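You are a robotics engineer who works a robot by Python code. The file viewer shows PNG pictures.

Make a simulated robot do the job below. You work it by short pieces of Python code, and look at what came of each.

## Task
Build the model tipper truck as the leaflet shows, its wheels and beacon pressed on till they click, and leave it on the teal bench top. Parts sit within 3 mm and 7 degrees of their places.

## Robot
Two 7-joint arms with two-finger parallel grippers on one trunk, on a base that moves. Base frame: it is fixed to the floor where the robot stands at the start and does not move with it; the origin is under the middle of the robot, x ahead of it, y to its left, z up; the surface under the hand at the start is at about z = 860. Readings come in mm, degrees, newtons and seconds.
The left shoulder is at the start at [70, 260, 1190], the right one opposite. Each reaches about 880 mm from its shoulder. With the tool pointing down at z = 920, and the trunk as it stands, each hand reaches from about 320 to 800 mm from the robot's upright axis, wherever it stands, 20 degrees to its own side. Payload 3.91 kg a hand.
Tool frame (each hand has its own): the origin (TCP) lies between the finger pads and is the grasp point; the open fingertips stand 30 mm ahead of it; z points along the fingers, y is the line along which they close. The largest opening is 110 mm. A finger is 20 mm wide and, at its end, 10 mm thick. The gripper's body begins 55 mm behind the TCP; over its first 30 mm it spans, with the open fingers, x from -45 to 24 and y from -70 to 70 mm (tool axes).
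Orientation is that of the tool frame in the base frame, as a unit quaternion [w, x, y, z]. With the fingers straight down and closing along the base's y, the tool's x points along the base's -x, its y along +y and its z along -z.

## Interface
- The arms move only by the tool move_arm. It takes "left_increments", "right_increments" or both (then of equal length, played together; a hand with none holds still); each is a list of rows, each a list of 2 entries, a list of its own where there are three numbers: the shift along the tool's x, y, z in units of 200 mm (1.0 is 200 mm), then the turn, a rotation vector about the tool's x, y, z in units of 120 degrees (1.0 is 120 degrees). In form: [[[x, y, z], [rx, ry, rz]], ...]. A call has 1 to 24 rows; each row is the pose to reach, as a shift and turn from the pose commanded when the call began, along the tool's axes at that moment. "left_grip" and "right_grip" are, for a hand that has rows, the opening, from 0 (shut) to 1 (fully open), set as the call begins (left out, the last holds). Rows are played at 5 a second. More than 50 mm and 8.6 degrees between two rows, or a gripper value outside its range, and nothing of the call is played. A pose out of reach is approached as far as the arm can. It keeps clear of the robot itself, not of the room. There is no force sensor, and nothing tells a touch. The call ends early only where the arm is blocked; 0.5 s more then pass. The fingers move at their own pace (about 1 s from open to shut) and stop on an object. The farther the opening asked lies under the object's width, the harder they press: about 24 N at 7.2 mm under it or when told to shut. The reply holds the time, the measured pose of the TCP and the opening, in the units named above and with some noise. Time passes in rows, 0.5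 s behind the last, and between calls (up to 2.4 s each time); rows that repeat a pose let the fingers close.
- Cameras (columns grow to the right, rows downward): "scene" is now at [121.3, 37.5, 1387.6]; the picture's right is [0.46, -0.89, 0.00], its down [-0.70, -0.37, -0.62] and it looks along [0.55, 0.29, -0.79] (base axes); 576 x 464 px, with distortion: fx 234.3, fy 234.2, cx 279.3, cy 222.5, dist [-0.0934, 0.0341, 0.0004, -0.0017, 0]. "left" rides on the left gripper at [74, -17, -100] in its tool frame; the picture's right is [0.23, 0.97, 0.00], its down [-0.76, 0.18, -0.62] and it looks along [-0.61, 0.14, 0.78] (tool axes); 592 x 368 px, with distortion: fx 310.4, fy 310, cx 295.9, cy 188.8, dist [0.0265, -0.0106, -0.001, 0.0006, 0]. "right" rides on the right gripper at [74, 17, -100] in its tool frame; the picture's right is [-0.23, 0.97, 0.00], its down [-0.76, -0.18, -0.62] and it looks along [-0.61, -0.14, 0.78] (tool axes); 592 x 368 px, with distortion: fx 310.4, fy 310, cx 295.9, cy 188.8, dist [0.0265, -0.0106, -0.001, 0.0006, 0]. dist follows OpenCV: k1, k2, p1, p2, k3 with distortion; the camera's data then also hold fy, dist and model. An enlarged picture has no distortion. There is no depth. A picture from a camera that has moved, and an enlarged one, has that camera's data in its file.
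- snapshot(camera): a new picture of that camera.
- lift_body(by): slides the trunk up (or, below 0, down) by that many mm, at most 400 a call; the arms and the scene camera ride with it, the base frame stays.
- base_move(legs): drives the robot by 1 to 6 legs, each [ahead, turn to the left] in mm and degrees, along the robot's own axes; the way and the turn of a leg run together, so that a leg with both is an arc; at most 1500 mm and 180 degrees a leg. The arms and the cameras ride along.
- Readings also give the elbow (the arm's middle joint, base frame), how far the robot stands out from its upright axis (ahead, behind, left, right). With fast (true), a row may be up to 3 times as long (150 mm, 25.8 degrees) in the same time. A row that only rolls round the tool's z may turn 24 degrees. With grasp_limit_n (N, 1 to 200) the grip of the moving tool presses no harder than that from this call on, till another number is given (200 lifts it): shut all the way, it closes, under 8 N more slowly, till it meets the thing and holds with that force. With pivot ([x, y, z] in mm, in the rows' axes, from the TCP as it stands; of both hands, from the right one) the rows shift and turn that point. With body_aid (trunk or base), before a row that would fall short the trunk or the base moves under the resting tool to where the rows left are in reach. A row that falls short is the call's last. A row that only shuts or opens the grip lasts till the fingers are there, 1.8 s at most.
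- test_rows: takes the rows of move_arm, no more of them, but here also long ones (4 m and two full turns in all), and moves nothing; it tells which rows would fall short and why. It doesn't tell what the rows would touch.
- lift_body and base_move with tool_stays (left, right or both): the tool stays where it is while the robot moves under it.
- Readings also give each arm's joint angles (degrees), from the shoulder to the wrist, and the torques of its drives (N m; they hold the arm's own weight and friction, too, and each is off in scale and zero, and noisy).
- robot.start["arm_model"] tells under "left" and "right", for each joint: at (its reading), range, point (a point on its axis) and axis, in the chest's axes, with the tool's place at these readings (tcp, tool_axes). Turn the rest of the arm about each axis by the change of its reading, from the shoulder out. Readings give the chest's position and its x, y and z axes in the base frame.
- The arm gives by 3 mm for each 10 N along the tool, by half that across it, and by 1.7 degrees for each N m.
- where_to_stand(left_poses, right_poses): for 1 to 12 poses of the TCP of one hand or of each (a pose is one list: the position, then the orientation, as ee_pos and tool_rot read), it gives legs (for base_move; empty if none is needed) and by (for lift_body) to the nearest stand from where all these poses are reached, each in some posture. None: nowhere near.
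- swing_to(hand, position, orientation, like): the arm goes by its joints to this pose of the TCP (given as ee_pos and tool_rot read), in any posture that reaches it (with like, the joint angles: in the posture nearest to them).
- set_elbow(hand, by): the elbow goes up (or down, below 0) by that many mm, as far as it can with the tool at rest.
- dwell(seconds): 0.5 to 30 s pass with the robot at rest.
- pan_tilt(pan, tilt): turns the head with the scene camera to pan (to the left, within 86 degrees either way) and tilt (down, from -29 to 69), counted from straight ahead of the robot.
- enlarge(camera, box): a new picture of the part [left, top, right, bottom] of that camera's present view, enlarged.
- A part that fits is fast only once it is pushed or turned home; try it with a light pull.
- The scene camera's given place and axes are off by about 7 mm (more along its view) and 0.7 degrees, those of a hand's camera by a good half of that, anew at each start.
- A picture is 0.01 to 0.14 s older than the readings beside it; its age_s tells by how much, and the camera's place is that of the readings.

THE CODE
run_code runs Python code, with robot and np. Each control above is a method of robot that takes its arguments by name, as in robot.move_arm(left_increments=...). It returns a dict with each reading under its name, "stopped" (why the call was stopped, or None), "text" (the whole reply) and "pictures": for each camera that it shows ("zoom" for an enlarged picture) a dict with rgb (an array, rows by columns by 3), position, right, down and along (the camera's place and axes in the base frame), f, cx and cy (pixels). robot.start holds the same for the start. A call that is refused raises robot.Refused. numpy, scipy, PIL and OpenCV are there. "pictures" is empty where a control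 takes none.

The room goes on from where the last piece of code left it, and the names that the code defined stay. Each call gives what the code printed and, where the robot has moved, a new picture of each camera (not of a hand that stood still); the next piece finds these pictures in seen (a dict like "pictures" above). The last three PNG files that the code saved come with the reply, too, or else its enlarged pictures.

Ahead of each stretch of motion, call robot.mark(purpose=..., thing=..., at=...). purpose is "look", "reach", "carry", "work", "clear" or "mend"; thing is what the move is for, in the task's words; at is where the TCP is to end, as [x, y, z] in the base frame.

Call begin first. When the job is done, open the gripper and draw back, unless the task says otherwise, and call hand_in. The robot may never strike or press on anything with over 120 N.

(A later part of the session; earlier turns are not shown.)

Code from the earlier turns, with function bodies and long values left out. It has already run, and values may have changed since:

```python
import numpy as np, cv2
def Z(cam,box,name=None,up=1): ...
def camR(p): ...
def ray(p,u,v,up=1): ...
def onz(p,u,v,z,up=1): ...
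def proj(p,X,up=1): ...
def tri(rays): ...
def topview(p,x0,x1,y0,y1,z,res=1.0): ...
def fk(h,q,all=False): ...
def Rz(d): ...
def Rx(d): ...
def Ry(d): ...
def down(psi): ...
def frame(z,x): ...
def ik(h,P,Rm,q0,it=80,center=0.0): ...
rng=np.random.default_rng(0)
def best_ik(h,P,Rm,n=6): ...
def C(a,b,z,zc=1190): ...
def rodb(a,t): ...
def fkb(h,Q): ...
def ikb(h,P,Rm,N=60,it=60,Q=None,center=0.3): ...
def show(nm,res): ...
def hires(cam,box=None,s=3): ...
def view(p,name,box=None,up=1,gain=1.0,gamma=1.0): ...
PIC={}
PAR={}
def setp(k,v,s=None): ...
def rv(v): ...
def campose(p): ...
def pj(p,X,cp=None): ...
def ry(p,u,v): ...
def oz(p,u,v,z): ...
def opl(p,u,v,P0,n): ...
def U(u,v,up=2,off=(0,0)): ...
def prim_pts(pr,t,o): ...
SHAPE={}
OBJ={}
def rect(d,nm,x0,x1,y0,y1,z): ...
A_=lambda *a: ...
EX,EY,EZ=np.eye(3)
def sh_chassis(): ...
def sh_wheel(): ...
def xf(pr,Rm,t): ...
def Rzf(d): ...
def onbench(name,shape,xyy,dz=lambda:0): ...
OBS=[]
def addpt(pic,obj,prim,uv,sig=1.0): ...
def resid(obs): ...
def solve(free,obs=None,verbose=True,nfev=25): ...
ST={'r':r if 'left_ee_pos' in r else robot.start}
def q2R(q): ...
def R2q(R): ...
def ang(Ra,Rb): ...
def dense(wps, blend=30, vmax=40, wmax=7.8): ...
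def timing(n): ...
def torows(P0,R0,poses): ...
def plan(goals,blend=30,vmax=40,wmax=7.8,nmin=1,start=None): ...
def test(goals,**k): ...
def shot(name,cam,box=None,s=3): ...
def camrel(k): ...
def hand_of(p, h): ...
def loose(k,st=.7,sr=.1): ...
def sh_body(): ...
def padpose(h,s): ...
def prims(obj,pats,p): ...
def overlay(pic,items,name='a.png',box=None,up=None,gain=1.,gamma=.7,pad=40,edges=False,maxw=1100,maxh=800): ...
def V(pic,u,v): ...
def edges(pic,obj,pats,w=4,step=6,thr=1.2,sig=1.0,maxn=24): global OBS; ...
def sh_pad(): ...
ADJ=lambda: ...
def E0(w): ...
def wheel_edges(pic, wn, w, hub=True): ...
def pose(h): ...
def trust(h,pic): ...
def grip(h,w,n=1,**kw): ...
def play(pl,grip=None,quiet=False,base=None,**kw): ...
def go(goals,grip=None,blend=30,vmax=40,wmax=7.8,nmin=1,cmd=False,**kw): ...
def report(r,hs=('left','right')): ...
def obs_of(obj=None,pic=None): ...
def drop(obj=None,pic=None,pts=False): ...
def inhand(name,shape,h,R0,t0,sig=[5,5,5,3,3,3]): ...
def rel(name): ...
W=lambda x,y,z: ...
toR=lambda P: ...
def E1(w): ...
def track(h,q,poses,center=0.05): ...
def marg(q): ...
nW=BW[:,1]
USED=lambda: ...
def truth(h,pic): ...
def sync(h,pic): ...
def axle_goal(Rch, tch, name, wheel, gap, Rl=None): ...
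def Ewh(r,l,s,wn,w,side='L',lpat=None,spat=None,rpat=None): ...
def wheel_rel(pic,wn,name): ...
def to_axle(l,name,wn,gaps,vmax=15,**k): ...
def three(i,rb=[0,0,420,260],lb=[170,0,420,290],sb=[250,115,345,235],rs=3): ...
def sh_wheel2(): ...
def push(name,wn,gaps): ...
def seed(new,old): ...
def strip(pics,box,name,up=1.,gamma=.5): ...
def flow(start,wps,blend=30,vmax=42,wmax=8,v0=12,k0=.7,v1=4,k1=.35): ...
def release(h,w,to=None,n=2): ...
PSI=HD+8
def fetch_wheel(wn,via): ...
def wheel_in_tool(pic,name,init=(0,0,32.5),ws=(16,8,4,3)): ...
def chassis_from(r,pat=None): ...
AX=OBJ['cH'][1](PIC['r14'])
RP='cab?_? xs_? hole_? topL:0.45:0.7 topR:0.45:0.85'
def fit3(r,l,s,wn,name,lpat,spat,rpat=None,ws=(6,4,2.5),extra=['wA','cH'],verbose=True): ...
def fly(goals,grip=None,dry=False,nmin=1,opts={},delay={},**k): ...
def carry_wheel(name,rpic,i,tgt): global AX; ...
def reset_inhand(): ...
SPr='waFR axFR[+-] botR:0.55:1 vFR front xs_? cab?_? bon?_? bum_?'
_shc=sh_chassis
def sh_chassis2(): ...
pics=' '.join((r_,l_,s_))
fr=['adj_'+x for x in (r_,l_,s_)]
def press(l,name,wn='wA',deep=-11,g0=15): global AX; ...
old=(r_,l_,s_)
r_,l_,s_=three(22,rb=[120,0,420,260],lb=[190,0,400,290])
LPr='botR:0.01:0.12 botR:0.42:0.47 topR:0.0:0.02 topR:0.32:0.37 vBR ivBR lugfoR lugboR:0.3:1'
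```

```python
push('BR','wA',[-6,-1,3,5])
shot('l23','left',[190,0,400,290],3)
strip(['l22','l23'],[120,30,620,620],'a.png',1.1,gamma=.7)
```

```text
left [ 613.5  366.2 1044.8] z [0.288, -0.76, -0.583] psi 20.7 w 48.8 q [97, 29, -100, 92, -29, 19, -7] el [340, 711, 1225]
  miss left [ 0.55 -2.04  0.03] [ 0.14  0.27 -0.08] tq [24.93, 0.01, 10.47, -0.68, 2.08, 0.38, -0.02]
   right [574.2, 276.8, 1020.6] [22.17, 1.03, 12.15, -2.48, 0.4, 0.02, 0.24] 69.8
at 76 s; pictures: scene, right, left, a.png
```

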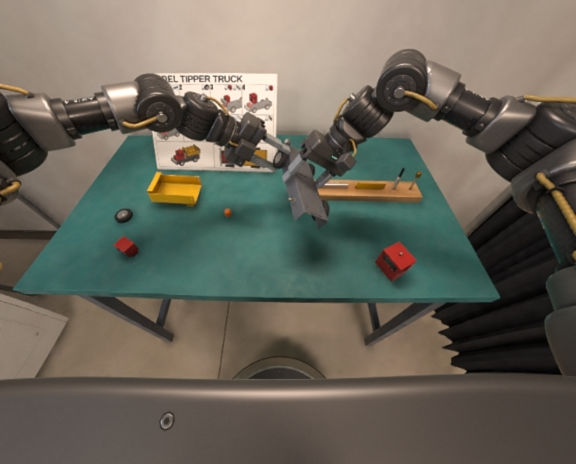

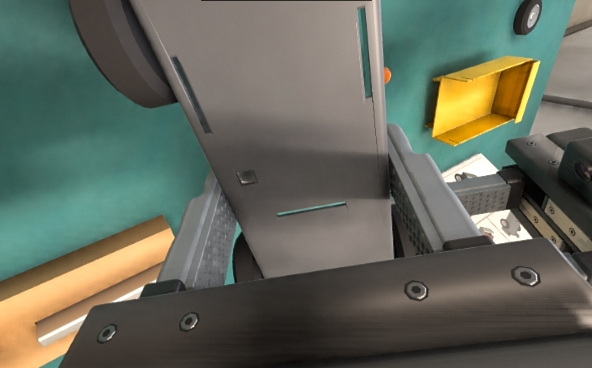

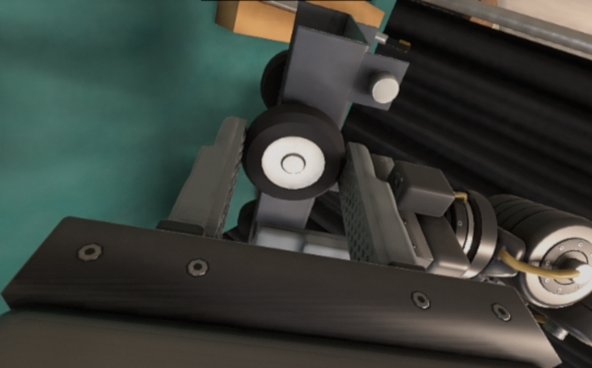

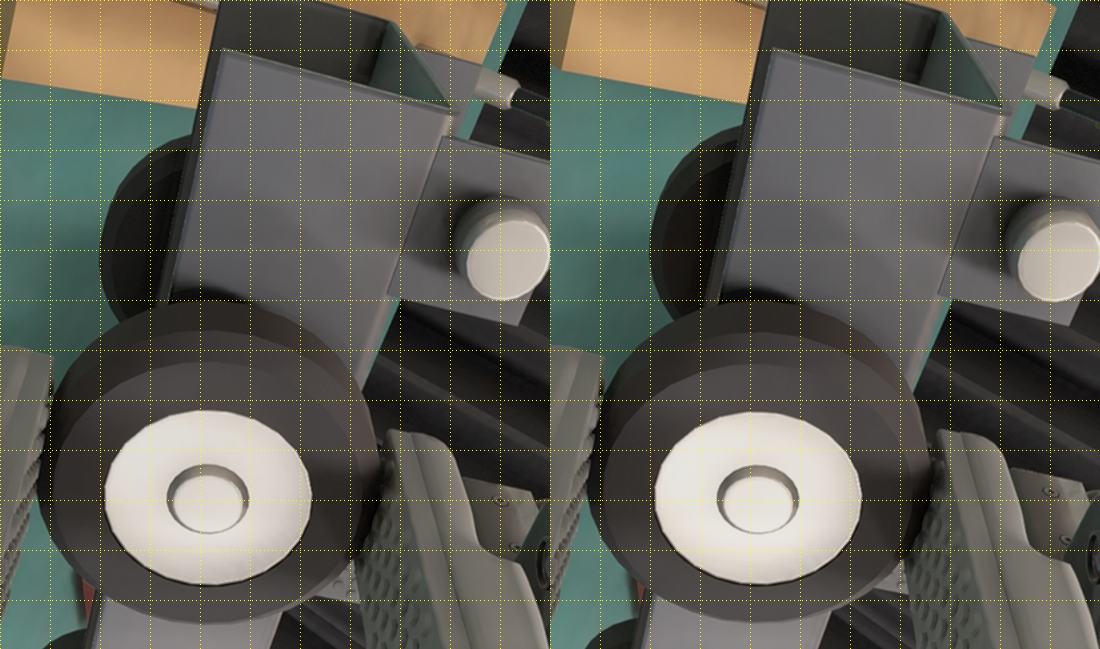

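```python
robot.mark(purpose='clear',thing='wheel',at=axle_goal(*AX,'BR','wA',60)[0].tolist())
release('left',76,axle_goal(*AX,'BR','wA',0),3)
tgt=A_(*PAR['w3'],PAR['zb'][0]+31.8); robot.mark(purpose='reach',thing='wheel',at=tgt.tolist())
fly({'left':[axle_goal(*AX,'BR','wA',90),(tgt+[0,0,110],down(PSI+10)),(tgt,down(PSI+10))]},grip={'left':82},v1=4,k1=.25,blend=50)
p=shot('l24','left',[170,70,430,240],3); loose('l24',1.1,.12); wheel_in_tool('l24','wt')
overlay('l24',{'wt':'hub top bot','left+':'tip','left-':'tip'},'a.png',maxh=350)
p=shot('r24','right',[120,0,420,260],3); loose('r24',1.1,.12); seed(('r24',),('r21',)); chassis_from('r24')
```

```text
left [ 614.3  362.8 1044.5] z [0.288, -0.76, -0.583] psi 20.7 w 75.5 q [97, 28, -100, 92, -29, 18, -7] el [341, 712, 1222]
  miss left [-0.11 -1.63  2.62] [ 0.14  0.27 -0.08] tq [22.9, -0.09, 9.37, -0.71, 1.75, 0.17, -0.04]
21 rows: every row is in reach
left [471.3 791.  892.9] z [-0.004, -0.001, -1.0] psi 30.5 w 81.5 q [106, 46, -128, 80, -65, 15, -39] el [248, 795, 1244]
  miss left [ 0.45 -0.07  2.05] [-0.06  0.22 -0.26] tq [21.25, -3.69, 6.45, -1.72, 0.08, -0.1, -0.02]
wt [ 0.91 -1.96 33.68 -0.01  0.29 -0.  ]
a.png l24 box [76, 45, 660, 421] up 0.931
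cH [-1.34  0.42 -0.46 -0.65 -0.32 -0.15]
at 81 s; pictures: scene, left, a.png
```

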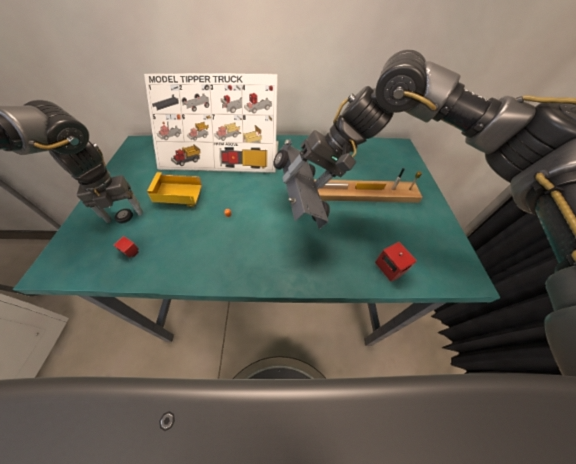

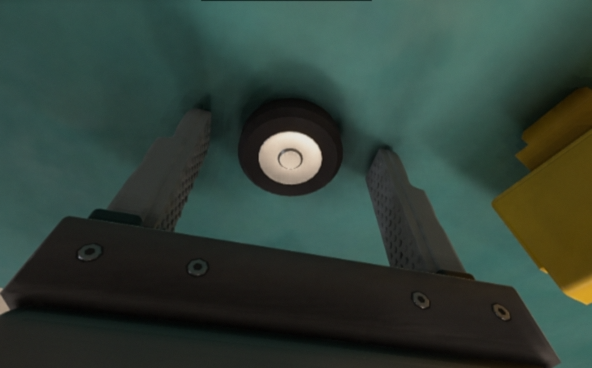

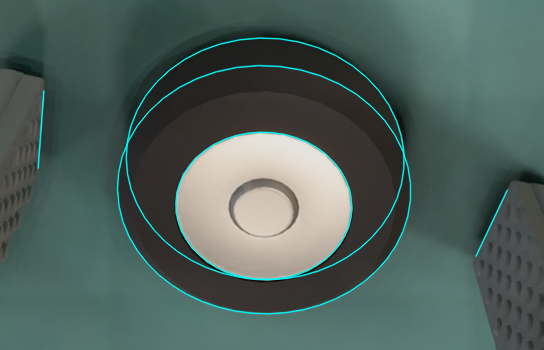

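```python
shot('l24b','left',[470,70,592,320],4)['adj']='adj_l24'
def carry_wheel(name,rpic,i,tgt):
    global AX
    grip('left',0)
    PAR['wA'][:]=[PAR['wt'][0],0,PAR['wt'][2],0,0,0]
    AX=OBJ['cH'][1](PIC[rpic]); pre=axle_goal(*AX,name,'wA',74)
    robot.mark(purpose='carry',thing='wheel',at=axle_goal(*AX,name,'wA',0)[0].tolist())
    fly({'left':[(tgt+[0,0,120],down(PSI+10)),(pre[0]+nW*25,pre[1]),pre]},v1=12,k1=.5,blend=50)
    r_,l_,s_=three(i,rb=[120,0,420,260],lb=[190,0,400,290],sb=[250,115,345,235]); seed((r_,),(rpic,))
    wheel_in_tool(l_,'wA')
    overlay(l_,{'cH':'ax?R* wa?R topR botR v?R','wA':'hub top bot'},'b.png',gamma=.6,maxh=800)
    overlay(s_,{'cH':'xs_? axFR* waFR front botR vFR bum_? bon?_? cab?_?','wA':'top bot hub'},'c.png',gamma=.6,maxh=700)
    return r_,l_,s_
r_,l_,s_=carry_wheel('FR','r24',25,tgt)
```

```text
left [471.  789.7 894. ] z [-0.006, -0.002, -1.0] psi 30.5 w 49.3 q [106, 46, -128, 80, -65, 15, -39] el [248, 795, 1244]
15 rows: every row is in reach
left [ 464.2  374.  1087.8] z [0.281, -0.763, -0.583] psi 20.3 w 49.3 q [103, 44, -97, 126, -32, 6, 7] el [268, 778, 1252]
  miss left [ 1.15 -1.    3.54] [-0.03  0.37  0.07] tq [18.0, -1.12, 8.62, -0.9, 1.78, -0.07, -0.04]
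wA [ 1.51 -0.02 33.26 -0.02  0.27 -0.  ]
b.png l25 box [114, 0, 627, 624] up 1.282
c.png s25 box [0, 192, 511, 695] up 1.392
at 86 s; pictures: scene, left, b.png, c.png
```

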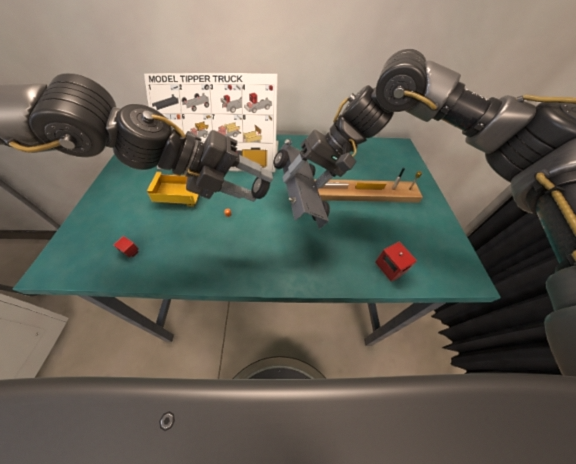

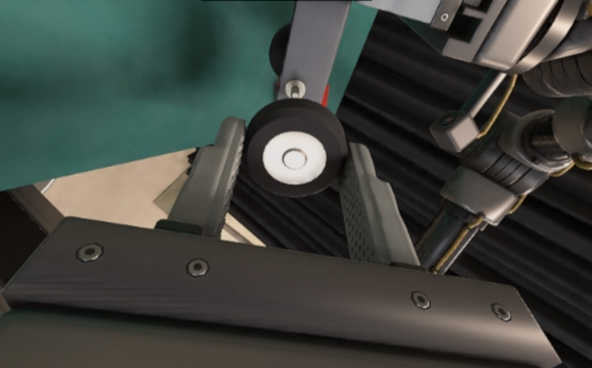

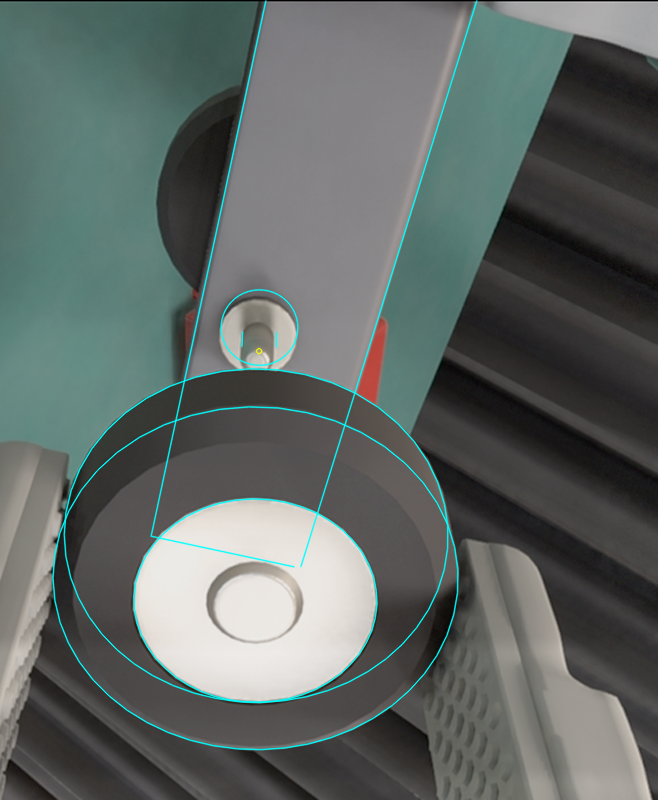

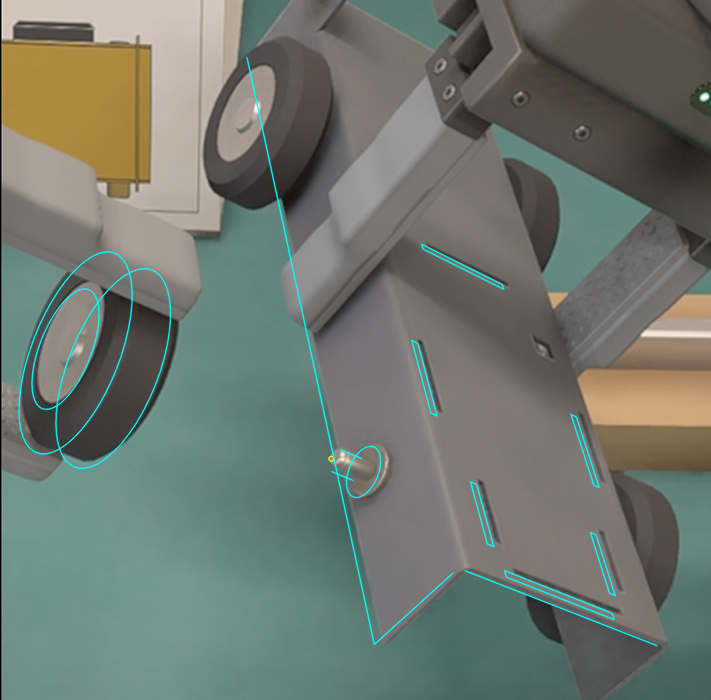

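```python
reset_inhand(); pics=' '.join((r_,l_,s_))
addpt(l_,'cH','axFR',V(l_,257,359),2); addpt(s_,'cH','axFR',V(s_,339,457),1); addpt(s_,'cH','hole',V(s_,543,347),1); addpt(s_,'cH','bFR',V(s_,384,643),1); addpt(s_,'wA','c',V(s_,72,345),1)
solve(['adj_'+x for x in (r_,l_,s_)],obs_of(pic=pics),False); drop(pic=pics)
SPf='waFR axFR[+-] botR:0.55:1 vFR front xs_? cab?_? bon?_? bum_?'
d=fit3(r_,l_,s_,'wA','FR','waFR:0.35:1.15 axFR[+-] botR:0.55:0.8 topR:0.5:0.72',SPf,ws=(3.5,3,2.5))
overlay(l_,{'cH':'axFR* waFR topR botR','wA':'top bot'},'a.png',gamma=.6,maxh=700,edges=True)
assert abs(d[0])<7 and abs(d[2])<6
to_axle(l_,'FR','wA',[45,15.5],vmax=12)
old=(r_,l_,s_); r_,l_,s_=three(26,rb=[120,0,520,260],lb=[190,0,400,290]); seed((r_,l_,s_),old)
overlay(l_,{'cH':'topR botR vFR','wA':'hub top bot'},'b.png',gamma=.6,maxh=800)
overlay(s_,{'cH':'xs_? axFR* waFR front botR vFR bon?_?','wA':'top bot hub'},'c.png',gamma=.6,maxh=700)
```

```text
adj_r25 [-0.19  0.17  0.74  0.21 -0.13 -0.09] +- [0.7  0.69 0.7  0.09 0.1  0.09]
adj_l25 [ 0.76  0.04  0.18 -0.    0.03  0.15] +- [0.71 0.72 0.68 0.1  0.1  0.09]
adj_s25 [-0.45  0.5  -0.4   0.03 -0.14  0.19] +- [0.78 0.77 0.77 0.08 0.08 0.08]
wA [ 1.35 -0.01 33.48 -0.05 -0.08 -0.  ] +- [0.1  0.05 0.16 0.22 0.21 0.01]
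cH [-1.43  0.4  -0.33 -0.49 -0.18 -0.09] +- [0.04 0.03 0.06 0.12 0.06 0.04]
med px {'r25': 0.54, 'l25': 0.25, 's25': 0.24}
wheel vs axle: along -1.22  up 0.23  gap 72.76 | tilt along -0.53 up 0.18 deg
a.png l25 box [114, 0, 627, 624] up 1.122
l25 true-cmd [-0.4  -1.19  0.76] [-0.04  0.26 -0.08] true-ee [-1.55 -0.2  -2.79]
left [ 477.2  330.4 1053.6] z [0.29, -0.759, -0.583] psi 20.6 w 49.3 q [98, 36, -97, 123, -30, -2, 6] el [308, 750, 1232]
  miss left [-0.47  0.64  2.01] [ 0.28 -0.08 -0.06] tq [18.62, -0.54, 8.67, -0.36, 1.86, -0.09, -0.05]
b.png l26 box [114, 0, 627, 630] up 1.270
c.png s26 box [114, 192, 518, 694] up 1.394
at 89 s; pictures: scene, left, a.png, b.png, c.png
```

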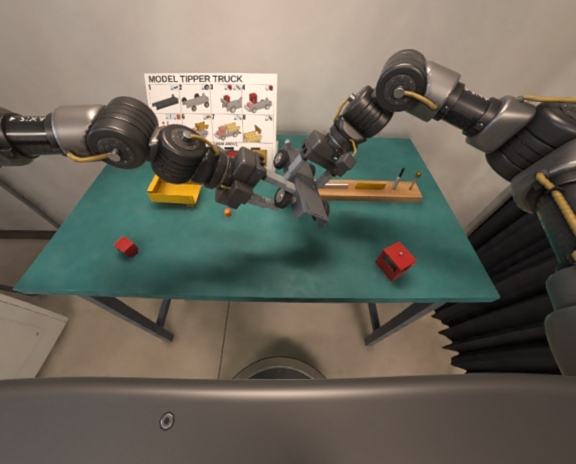

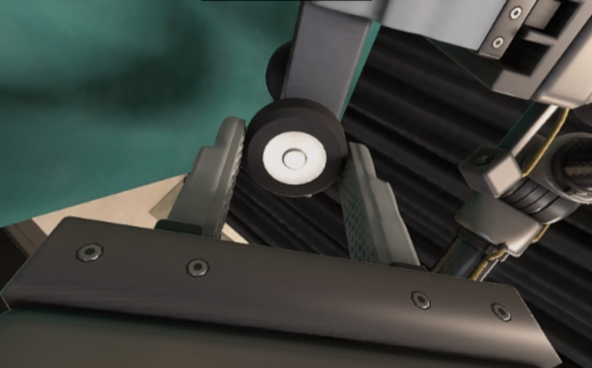

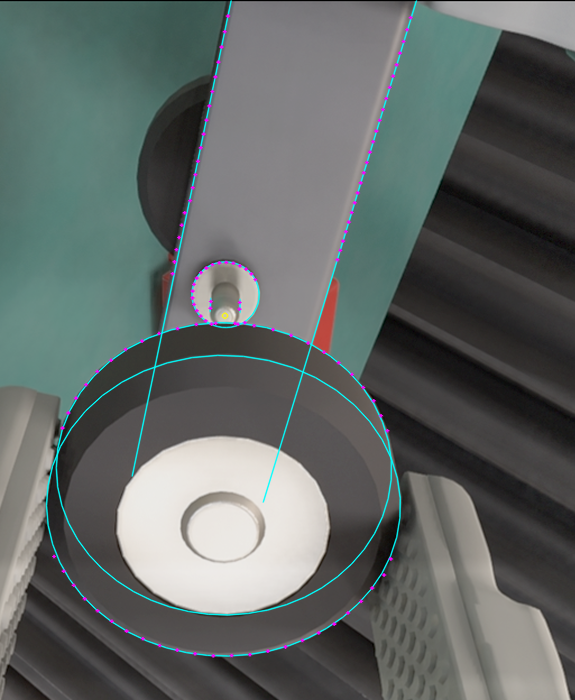

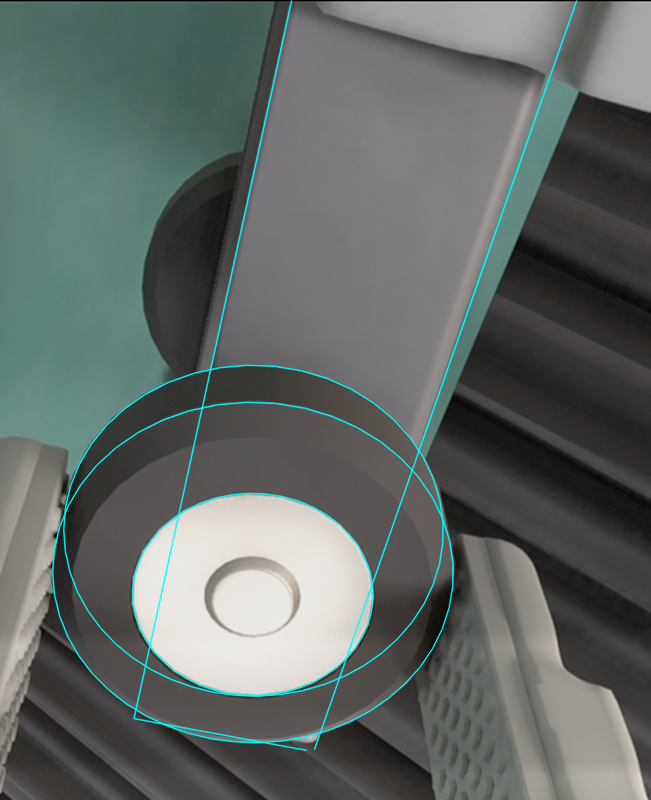

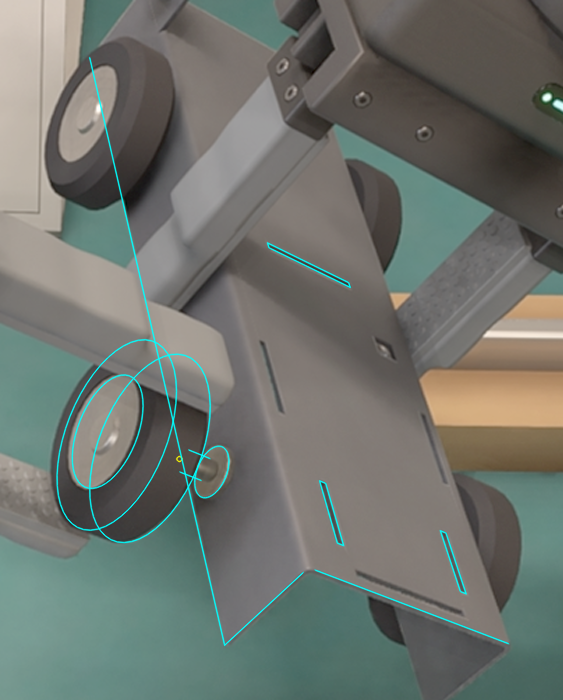

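```python
pics=' '.join((r_,l_,s_)); fr=['adj_'+x for x in (r_,l_,s_)]
addpt(l_,'cH','tFR',V(l_,316,742),1.5); addpt(s_,'wA','c',V(s_,103,433),1); edges(s_,'cH','front xs_? bon?_? vFR',2.5); edges(r_,'cH',RP,3)
solve(fr,obs_of(pic=pics),False); wheel_rel(l_,'wA','FR'); drop(pic=pics,pts=True)
SPf2='botR:0.88:1 vFR front xs_? cab?_? bon?_? bum_?'
d=fit3(r_,l_,s_,'wA','FR','botR:0.58:0.75 topR:0.55:0.7 vFR:0:0.1',SPf2,extra=[],ws=(3.5,3,2.5))
overlay(l_,{'cH':'topR botR vFR','wA':'top bot'},'a.png',gamma=.6,maxh=800,edges=True)
overlay(s_,{'cH':'axFR* waFR vFR','wA':'top bot hub'},'b.png',gamma=.6,maxh=600,edges=True)
```

```text
wheel vs axle: along -0.74  up -2.11  gap 17.19 | tilt along -0.11 up 0.22 deg
adj_r26 [-0.24  0.35  0.41  0.2  -0.13 -0.14] +- [0.69 0.68 0.71 0.08 0.1  0.09]
adj_l26 [ 0.96  0.21  0.13 -0.01 -0.06 -0.  ] +- [0.72 0.72 0.68 0.11 0.11 0.11]
adj_s26 [-0.71  0.76  0.09  0.07 -0.06  0.14] +- [0.78 0.77 0.82 0.08 0.08 0.09]
med px {'r26': 0.52, 'l26': 0.21, 's26': 0.22}
wheel vs axle: along -1.47  up -2.08  gap 16.39 | tilt along -0.11 up 0.31 deg
a.png l26 box [114, 0, 627, 629] up 1.272
b.png s26 box [112, 395, 371, 694] up 2.007
at 89 s; pictures: a.png, b.png
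```

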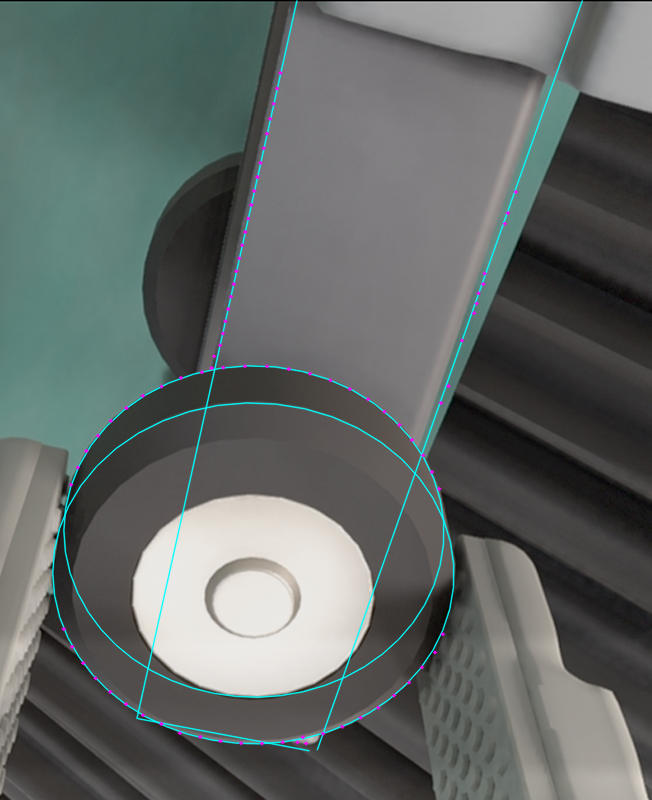

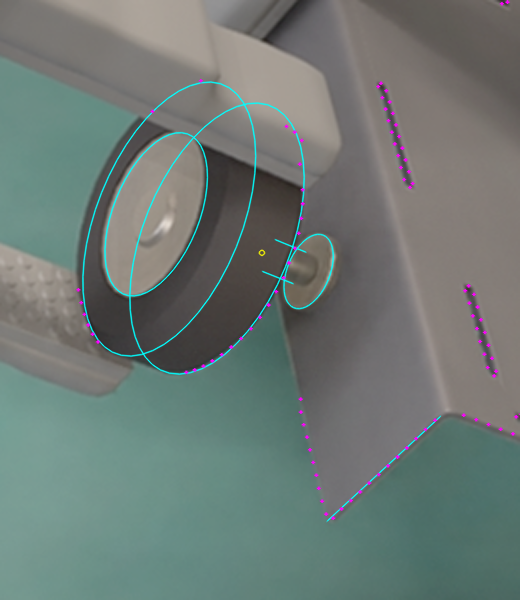

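```python
drop('cH',l_); addpt(l_,'cH','tFR',V(l_,316,742),1.5); edges(l_,'cH','topR:0.55:0.68',10)
wheel_edges(s_,'wA',3.5,hub=True)
solve(fr,obs_of(pic=pics),False); wheel_rel(l_,'wA','FR')
for w in (2.5,2):
    edges(l_,'cH','botR:0.58:0.75 topR:0.55:0.68 vFR:0:0.1',w); wheel_edges(s_,'wA',w+.5,hub=True); solve(fr,obs_of(pic=pics),False); d=wheel_rel(l_,'wA','FR')
overlay(l_,{'cH':'topR botR vFR','wA':'top bot'},'a.png',gamma=.6,maxh=800,edges=True)
overlay(s_,{'cH':'axFR* waFR vFR','wA':'top bot hub'},'b.png',gamma=.6,maxh=600,edges=True)
```

```text
wheel vs axle: along -2.89  up -3.45  gap 15.78 | tilt along 0.01 up 0.29 deg
wheel vs axle: along -2.81  up -3.45  gap 15.91 | tilt along 0.02 up 0.30 deg
wheel vs axle: along -2.77  up -3.43  gap 15.91 | tilt along -0.02 up 0.30 deg
a.png l26 box [114, 0, 627, 637] up 1.256
b.png s26 box [111, 395, 371, 694] up 2.007
at 89 s; pictures: a.png, b.png
```

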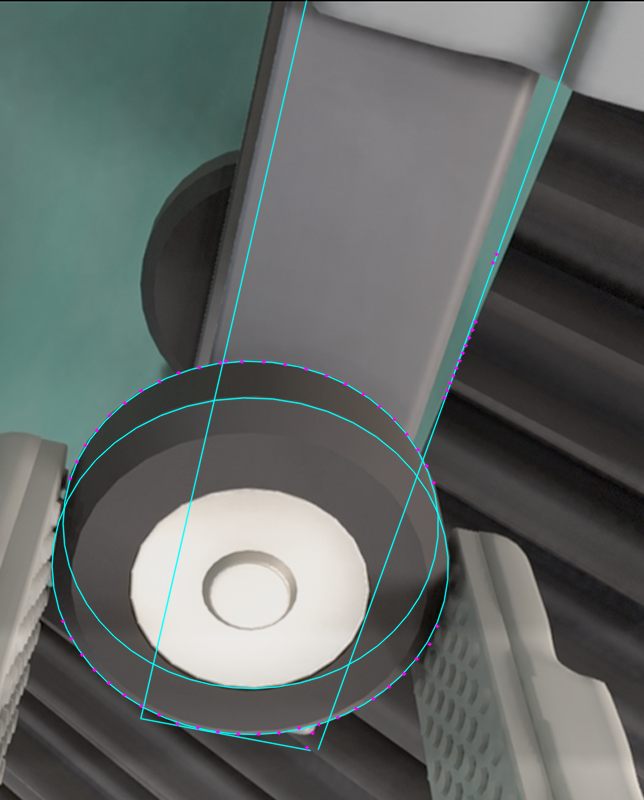

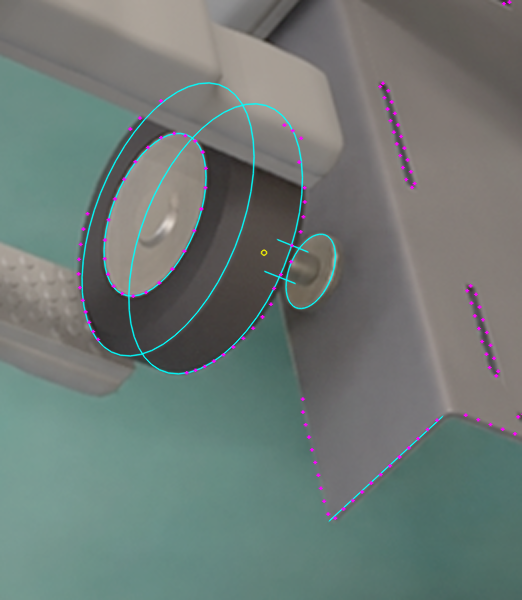

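```python
def addline(pic,obj,prim,uvs,sig=.5,rng=(0,1)):
    p=PIC[pic]; cp=campose(p); pr=prims(obj,prim,p)[(prim,(0,1))]; ts=np.linspace(rng[0],rng[1],600); P=pj(p,prim_pts(pr,ts,cp[0]),cp)
    T=[];N=[]
    for uv in uvs:
        i=min(np.linalg.norm(P-uv,axis=1).argmin(),598); tg=P[i+1]-P[i]; tg/=np.linalg.norm(tg); T.append(ts[i]); N.append([-tg[1],tg[0]])
    OBS.append(dict(pic=pic,obj=obj,prim=prim,uv=np.array(uvs,float),t=np.array(T),n=np.array(N),sig=sig))
overlay(l_,{'wA':'c'},'a.png',box=[240,30,600,380],gain=1.6,gamma=.8,up=2.5)
overlay(l_,{'wA':'c'},'b.png',box=[300,540,400,620],gain=2,gamma=.8,up=6)
overlay(r_,{'wA':'top bot hole','cH':'axFR* topR'},'c.png',box=[700,0,1190,300],gamma=.5)
```

```text
a.png l26 box [240, 30, 600, 380] up 2.500
b.png l26 box [300, 540, 400, 620] up 6.000
c.png r26 box [700, 0, 1190, 300] up 2.245
at 89 s; pictures: a.png, b.png, c.png
```

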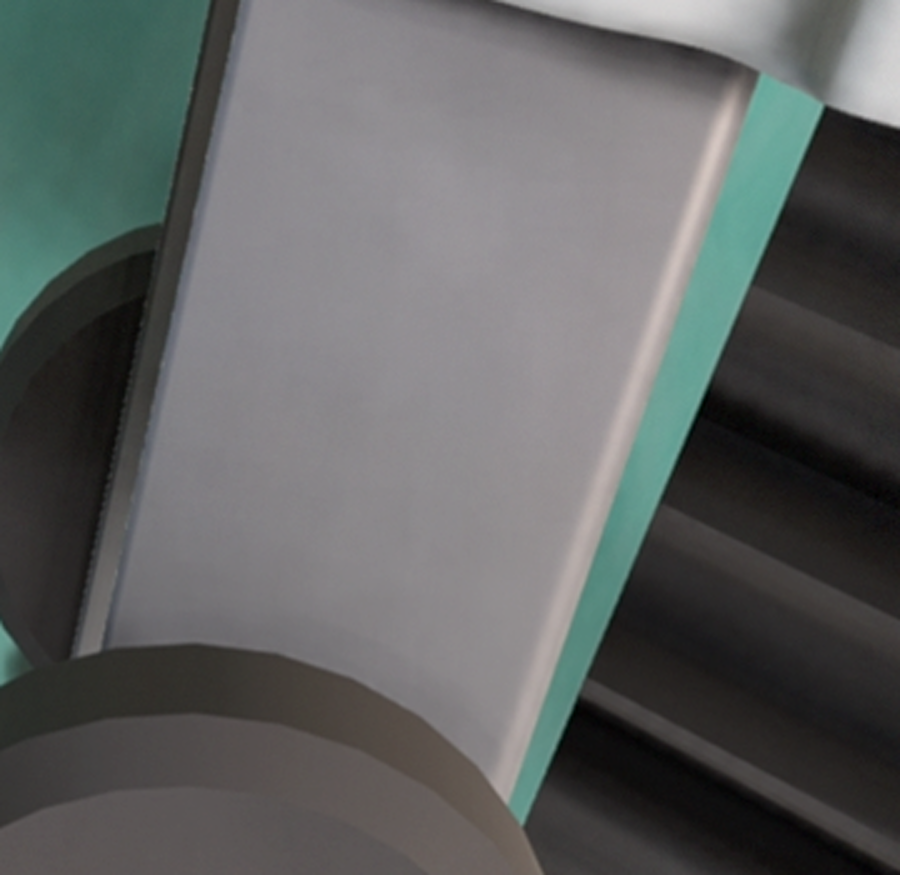

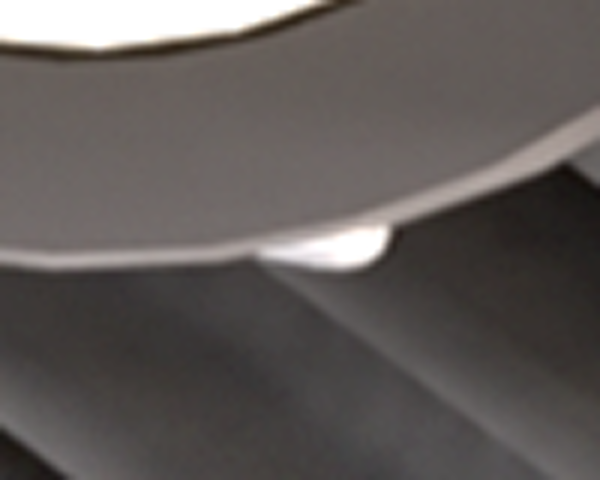

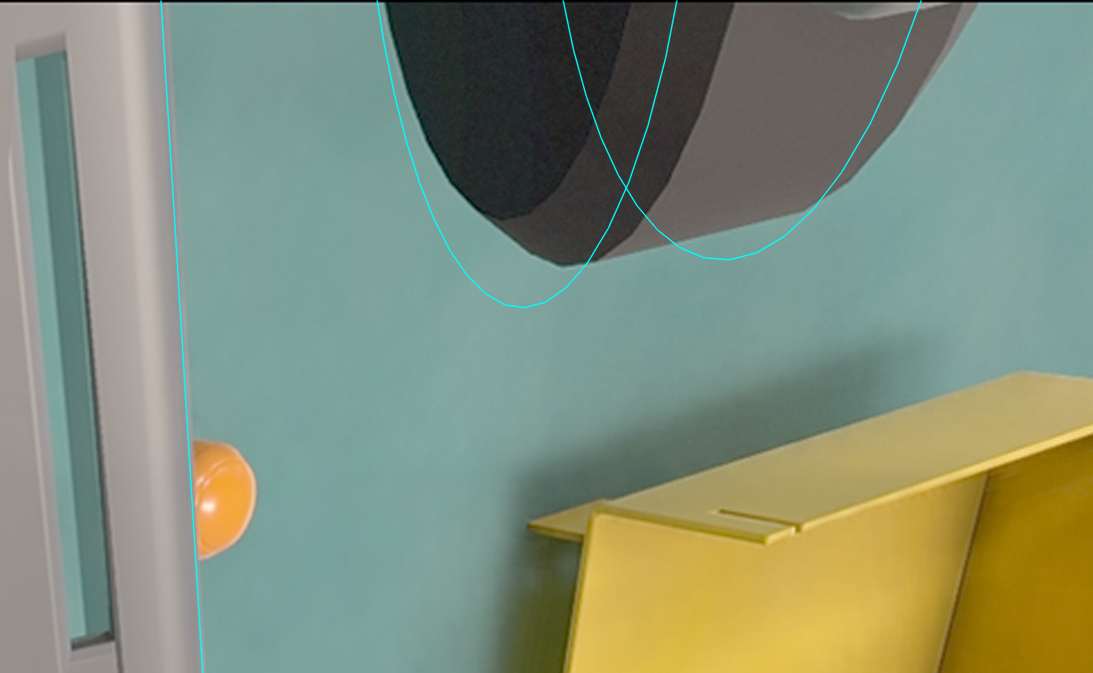

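```python
drop('cH',l_)
Ua=lambda u,v:U(u,v,2.5,(240,30))
addline(l_,'cH','topR',[Ua(759,75),Ua(634,440),Ua(510,803)],.4,(0.4,1)); addline(l_,'cH','botR',[Ua(238,2),Ua(171,325),Ua(104,650)],.4,(0.4,1))
addline(l_,'cH','vFR',[U(330,270,6,(300,540))],.7)
solve(fr,obs_of(pic=pics),False); wheel_rel(l_,'wA','FR')
overlay(r_,{'wA':'top bot hole','cH':'axFR* topR'},'c.png',box=[700,0,1190,300],gamma=.5,maxw=800)
overlay(l_,{'cH':'topR botR vFR','wA':'top bot'},'a.png',gamma=.6,maxh=700,edges=True)
overlay(s_,{'cH':'axFR* waFR vFR','wA':'top bot hub'},'b.png',gamma=.6,maxh=500,edges=True)
```

```text
wheel vs axle: along -0.87  up -1.71  gap 17.47 | tilt along 0.04 up 0.24 deg
c.png r26 box [700, 0, 1190, 300] up 1.633
a.png l26 box [114, 0, 627, 624] up 1.122
b.png s26 box [111, 395, 371, 694] up 1.672
at 89 s; pictures: c.png, a.png, b.png
```

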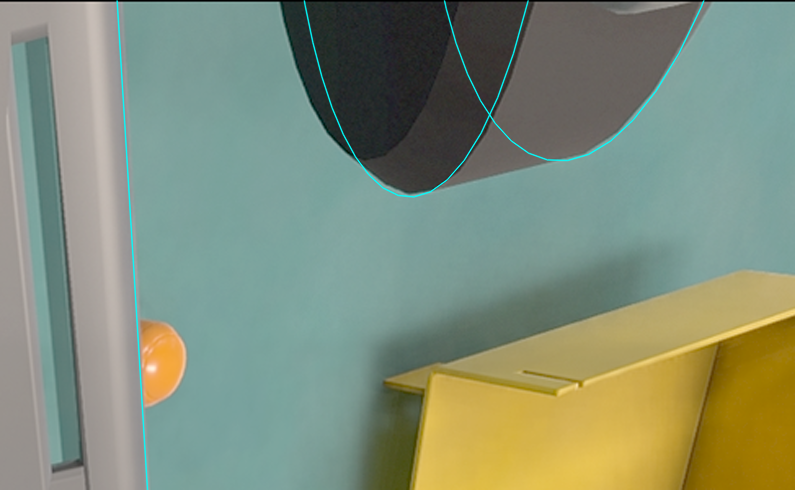

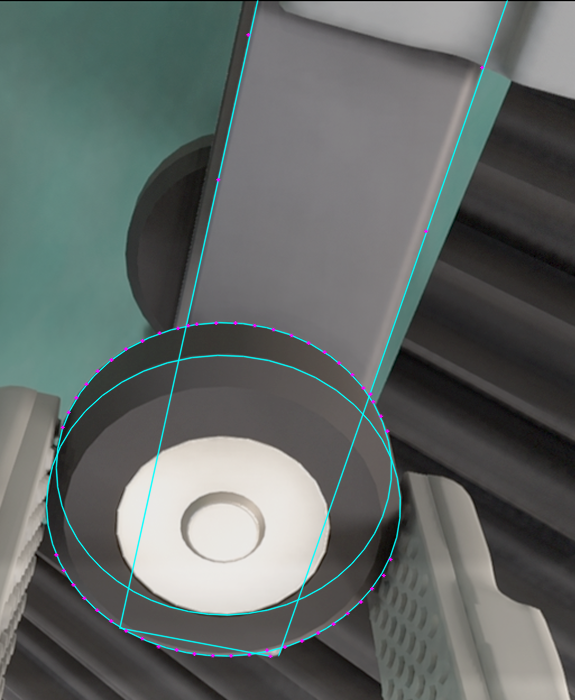

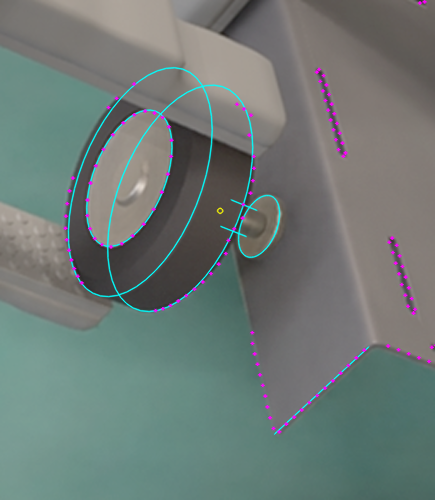

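```python
press(l_,'FR')
shot('l27','left',[190,0,400,290],3); shot('r27','right',[330,0,520,120],3); shot('s27','scene',[250,150,345,227],6)
view(PIC['s27'],'b.png',up=1.2,gamma=.6)
```

```text
l26 true-cmd [ 0.41  1.92 -0.54] [ 0.26 -0.07 -0.11] true-ee [ 0.87  1.28 -2.56]
left [ 483.7  310.  1040.6] z [0.29, -0.765, -0.575] psi 20.6 w 49.2 q [96, 33, -98, 122, -28, -5, 5] el [325, 734, 1225]
  miss left [-2.1   1.19  4.74] [-0.28 -0.04  0.04] tq [18.09, -4.06, 8.52, -1.42, 2.29, -0.42, -0.03]
   right [576.1, 273.4, 1018.9] [25.19, -4.29, 16.55, -0.51, 3.41, 1.39, 0.69] 69.9
b.png (703, 562)
at 92 s; pictures: scene, right, left, b.png
```

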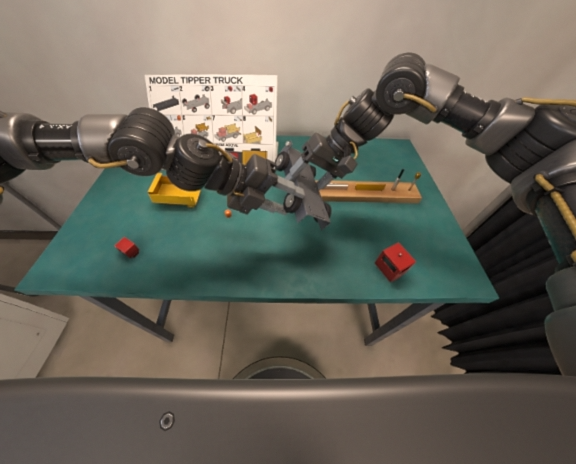

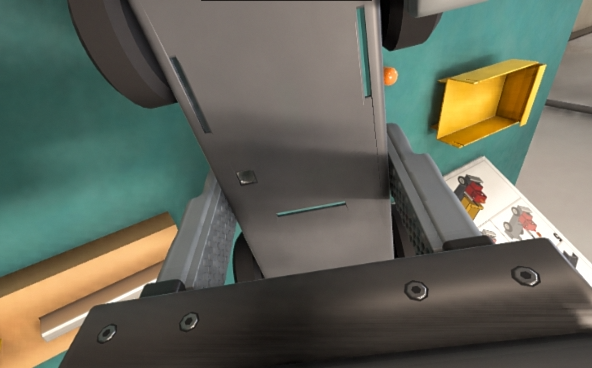

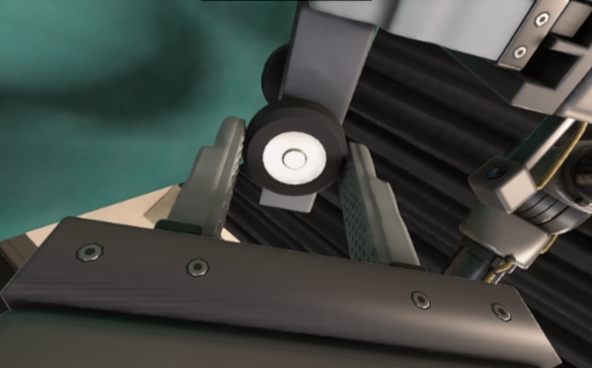

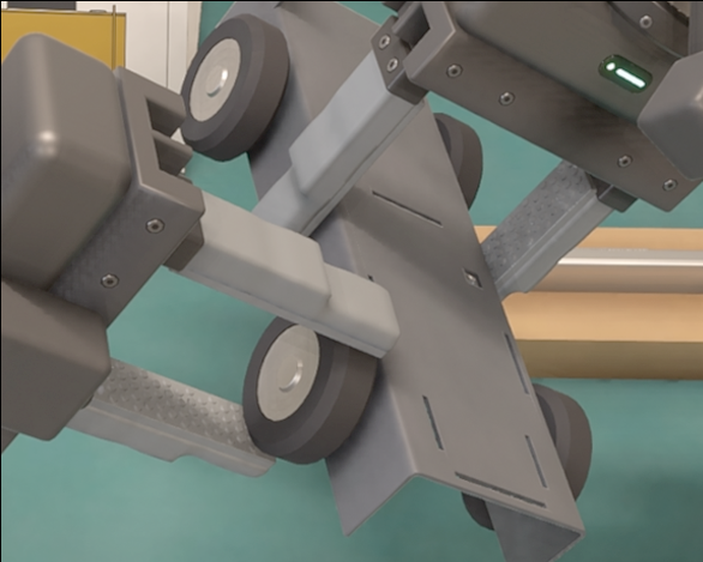

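```python
push('FR','wA',[-6,-1,3,5.5])
shot('l28','left',[190,0,400,290],3); shot('r28','right',[330,0,520,120],3)
strip(['l27','l28'],[120,220,560,700],'a.png',1.1,gamma=.7); strip(['r27','r28'],[50,0,400,220],'b.png',1.5,gamma=.6)
```

```text
left [ 482.4  318.9 1045.5] z [0.285, -0.763, -0.58] psi 20.4 w 49.2 q [97, 34, -98, 122, -29, -3, 5] el [319, 738, 1225]
  miss left [ 1.36 -2.5   0.1 ] [-0.    0.16 -0.18] tq [20.77, 1.85, 9.52, 0.43, 1.76, 0.18, -0.01]
   right [573.5, 279.8, 1023.1] [21.31, 2.74, 11.56, -2.56, -0.14, -0.56, -0.22] 69.8
at 93 s; pictures: scene, right, left, a.png, b.png
```

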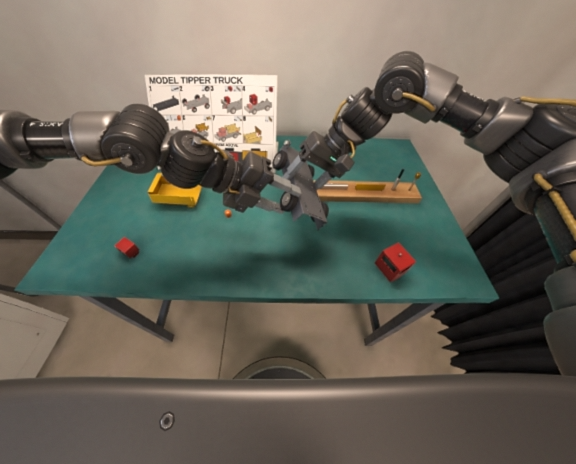

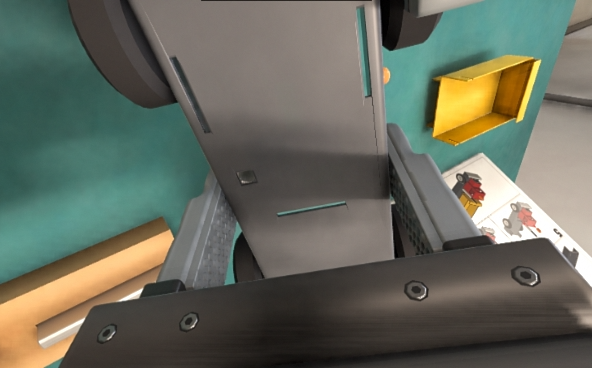

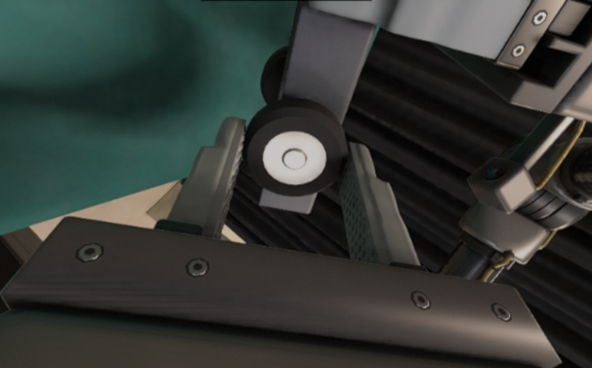

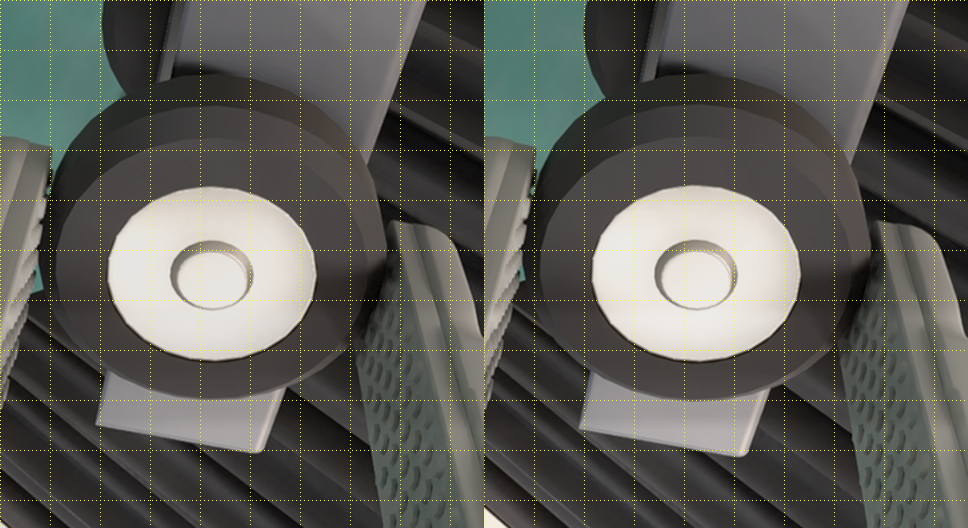

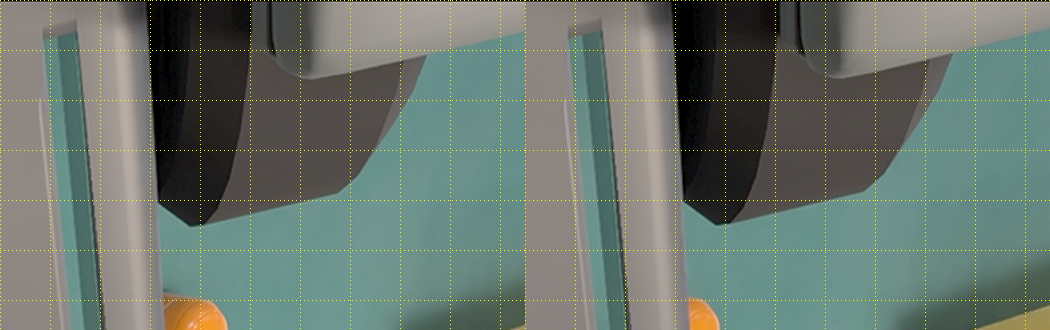

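```python
qR=np.array(ST['r']['right_joint angles']); print(qR, ST['r']['chest position'])
for cx,cy in [(480,0),(500,-20),(520,-30)]:
    for ps in (180,188,195,202):
        res=ikb('right',A_(cx,cy,905-1190),down(ps),Q=np.tile(qR,(12,1))+rng.normal(0,8,(12,7))*[1,1,1,1,1,1,0]); show(f'set {cx},{cy} {ps}',[x for x in res if x[1][6]>0][:1])
for cx,cy,ph in [(490,-10,200),(490,-10,190)]:
    Rt=Rz(ph); c=A_(cx,cy,905-1190); d=-Rt[:,1]
    for tl in (45,35):
        z=d*np.sin(np.radians(tl))-EZ*np.cos(np.radians(tl)); 
        for off in (50,145):
            P=c+Rt@A_(-106,off,10)-z*20
            show(f'pin ph{ph} tilt{tl} off{off} cam low',ikb('right',P,frame(z,-d),N=30,it=45)[:2])
```

```text
[ 90.6  26.  -79.6  92.4 -69.4  18.2 154.3] [29.7, 214.9, 1190.5]
set 480,0 180 None
set 480,0 188 None
set 480,0 195 m3 q[98, -1, -106, 93, -73, 7, 169] e[445, -225, 43]
set 480,0 202 m10 q[99, -1, -107, 93, -72, 8, 162] e[445, -224, 47]
set 500,-20 180 None
set 500,-20 188 m1 q[97, 2, -106, 91, -74, 7, 171] e[447, -242, 40]
set 500,-20 195 m8 q[98, 2, -107, 91, -73, 8, 164] e[446, -241, 44]
set 500,-20 202 m12 q[99, 1, -108, 91, -72, 8, 158] e[446, -240, 48]
set 520,-30 180 None
set 520,-30 188 m6 q[97, 3, -106, 87, -74, 8, 166] e[447, -247, 39]
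set 520,-30 195 m11 q[98, 2, -108, 87, -73, 9, 160] e[447, -246, 43]
set 520,-30 202 m12 q[99, 2, -109, 87, -72, 9, 153] e[446, -245, 47]
pin ph200 tilt45 off50 cam low m34 q[90, 13, -105, 59, -50, 46, 40] e[445, -319, -10]
pin ph200 tilt45 off145 cam low m32 q[92, 15, -115, 47, -52, 60, 28] e[443, -329, -2]
pin ph200 tilt35 off50 cam low m32 q[94, 11, -109, 62, -52, 40, 43] e[447, -302, 17] | m0 q[99, -17, 145, 46, 84, 18, 137] e[436, -166, 34]
pin ph200 tilt35 off145 cam low m25 q[94, 13, -113, 50, -59, 50, 28] e[444, -321, 16]
pin ph190 tilt45 off50 cam low m33 q[85, 22, -94, 71, -51, 32, 48] e[431, -374, -31]
pin ph190 tilt45 off145 cam low m32 q[89, 29, -101, 67, -52, 41, 39] e[416, -415, -15]
pin ph190 tilt35 off50 cam low m34 q[93, 18, -105, 73, -50, 30, 54] e[438, -351, 11] | m3 q[104, -20, 144, 64, 79, 11, 132] e[427, -149, 66]
pin ph190 tilt35 off145 cam low m26 q[92, 26, -102, 69, -58, 34, 41] e[423, -398, 5] | m2 q[103, -9, 143, 59, 82, 17, 127] e[443, -223, 58]
at 93 s; pictures: none, as the robot has not moved
```

```python
def raw(pic,name,box=None,up=None,gamma=.7,gain=1.,maxw=1100,maxh=800):
    p=PIC[pic]; H,Wd=p['rgb'].shape[:2]; overlay(pic,{},name,box=box or [0,0,Wd,H],up=up,gamma=gamma,gain=gain,maxw=maxw,maxh=maxh)
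def around(pic,P,mm):
    p=PIC[pic]; uv=pj(p,np.array(P,float))[0]; r=mm*p['f']/np.linalg.norm(campose(p)[0]-P); H,Wd=p['rgb'].shape[:2]
    return [int(max(0,uv[0]-r)),int(max(0,uv[1]-r)),int(min(Wd,uv[0]+r)),int(min(H,uv[1]+r))]
raw('l19b','a.png',maxh=800); raw('s4','b.png',box=around('s4',A_(375,695,880),55),up=4); raw('l0','c.png',box=around('l0',A_(375,695,885),55),up=2.4)
```

```text
a.png l19b box [0, 0, 591, 819] up 0.977
b.png s4 box [65, 438, 280, 654] up 4.000
c.png l0 box [1675, 161, 2020, 506] up 2.400
at 93 s; pictures: a.png, b.png, c.png
```

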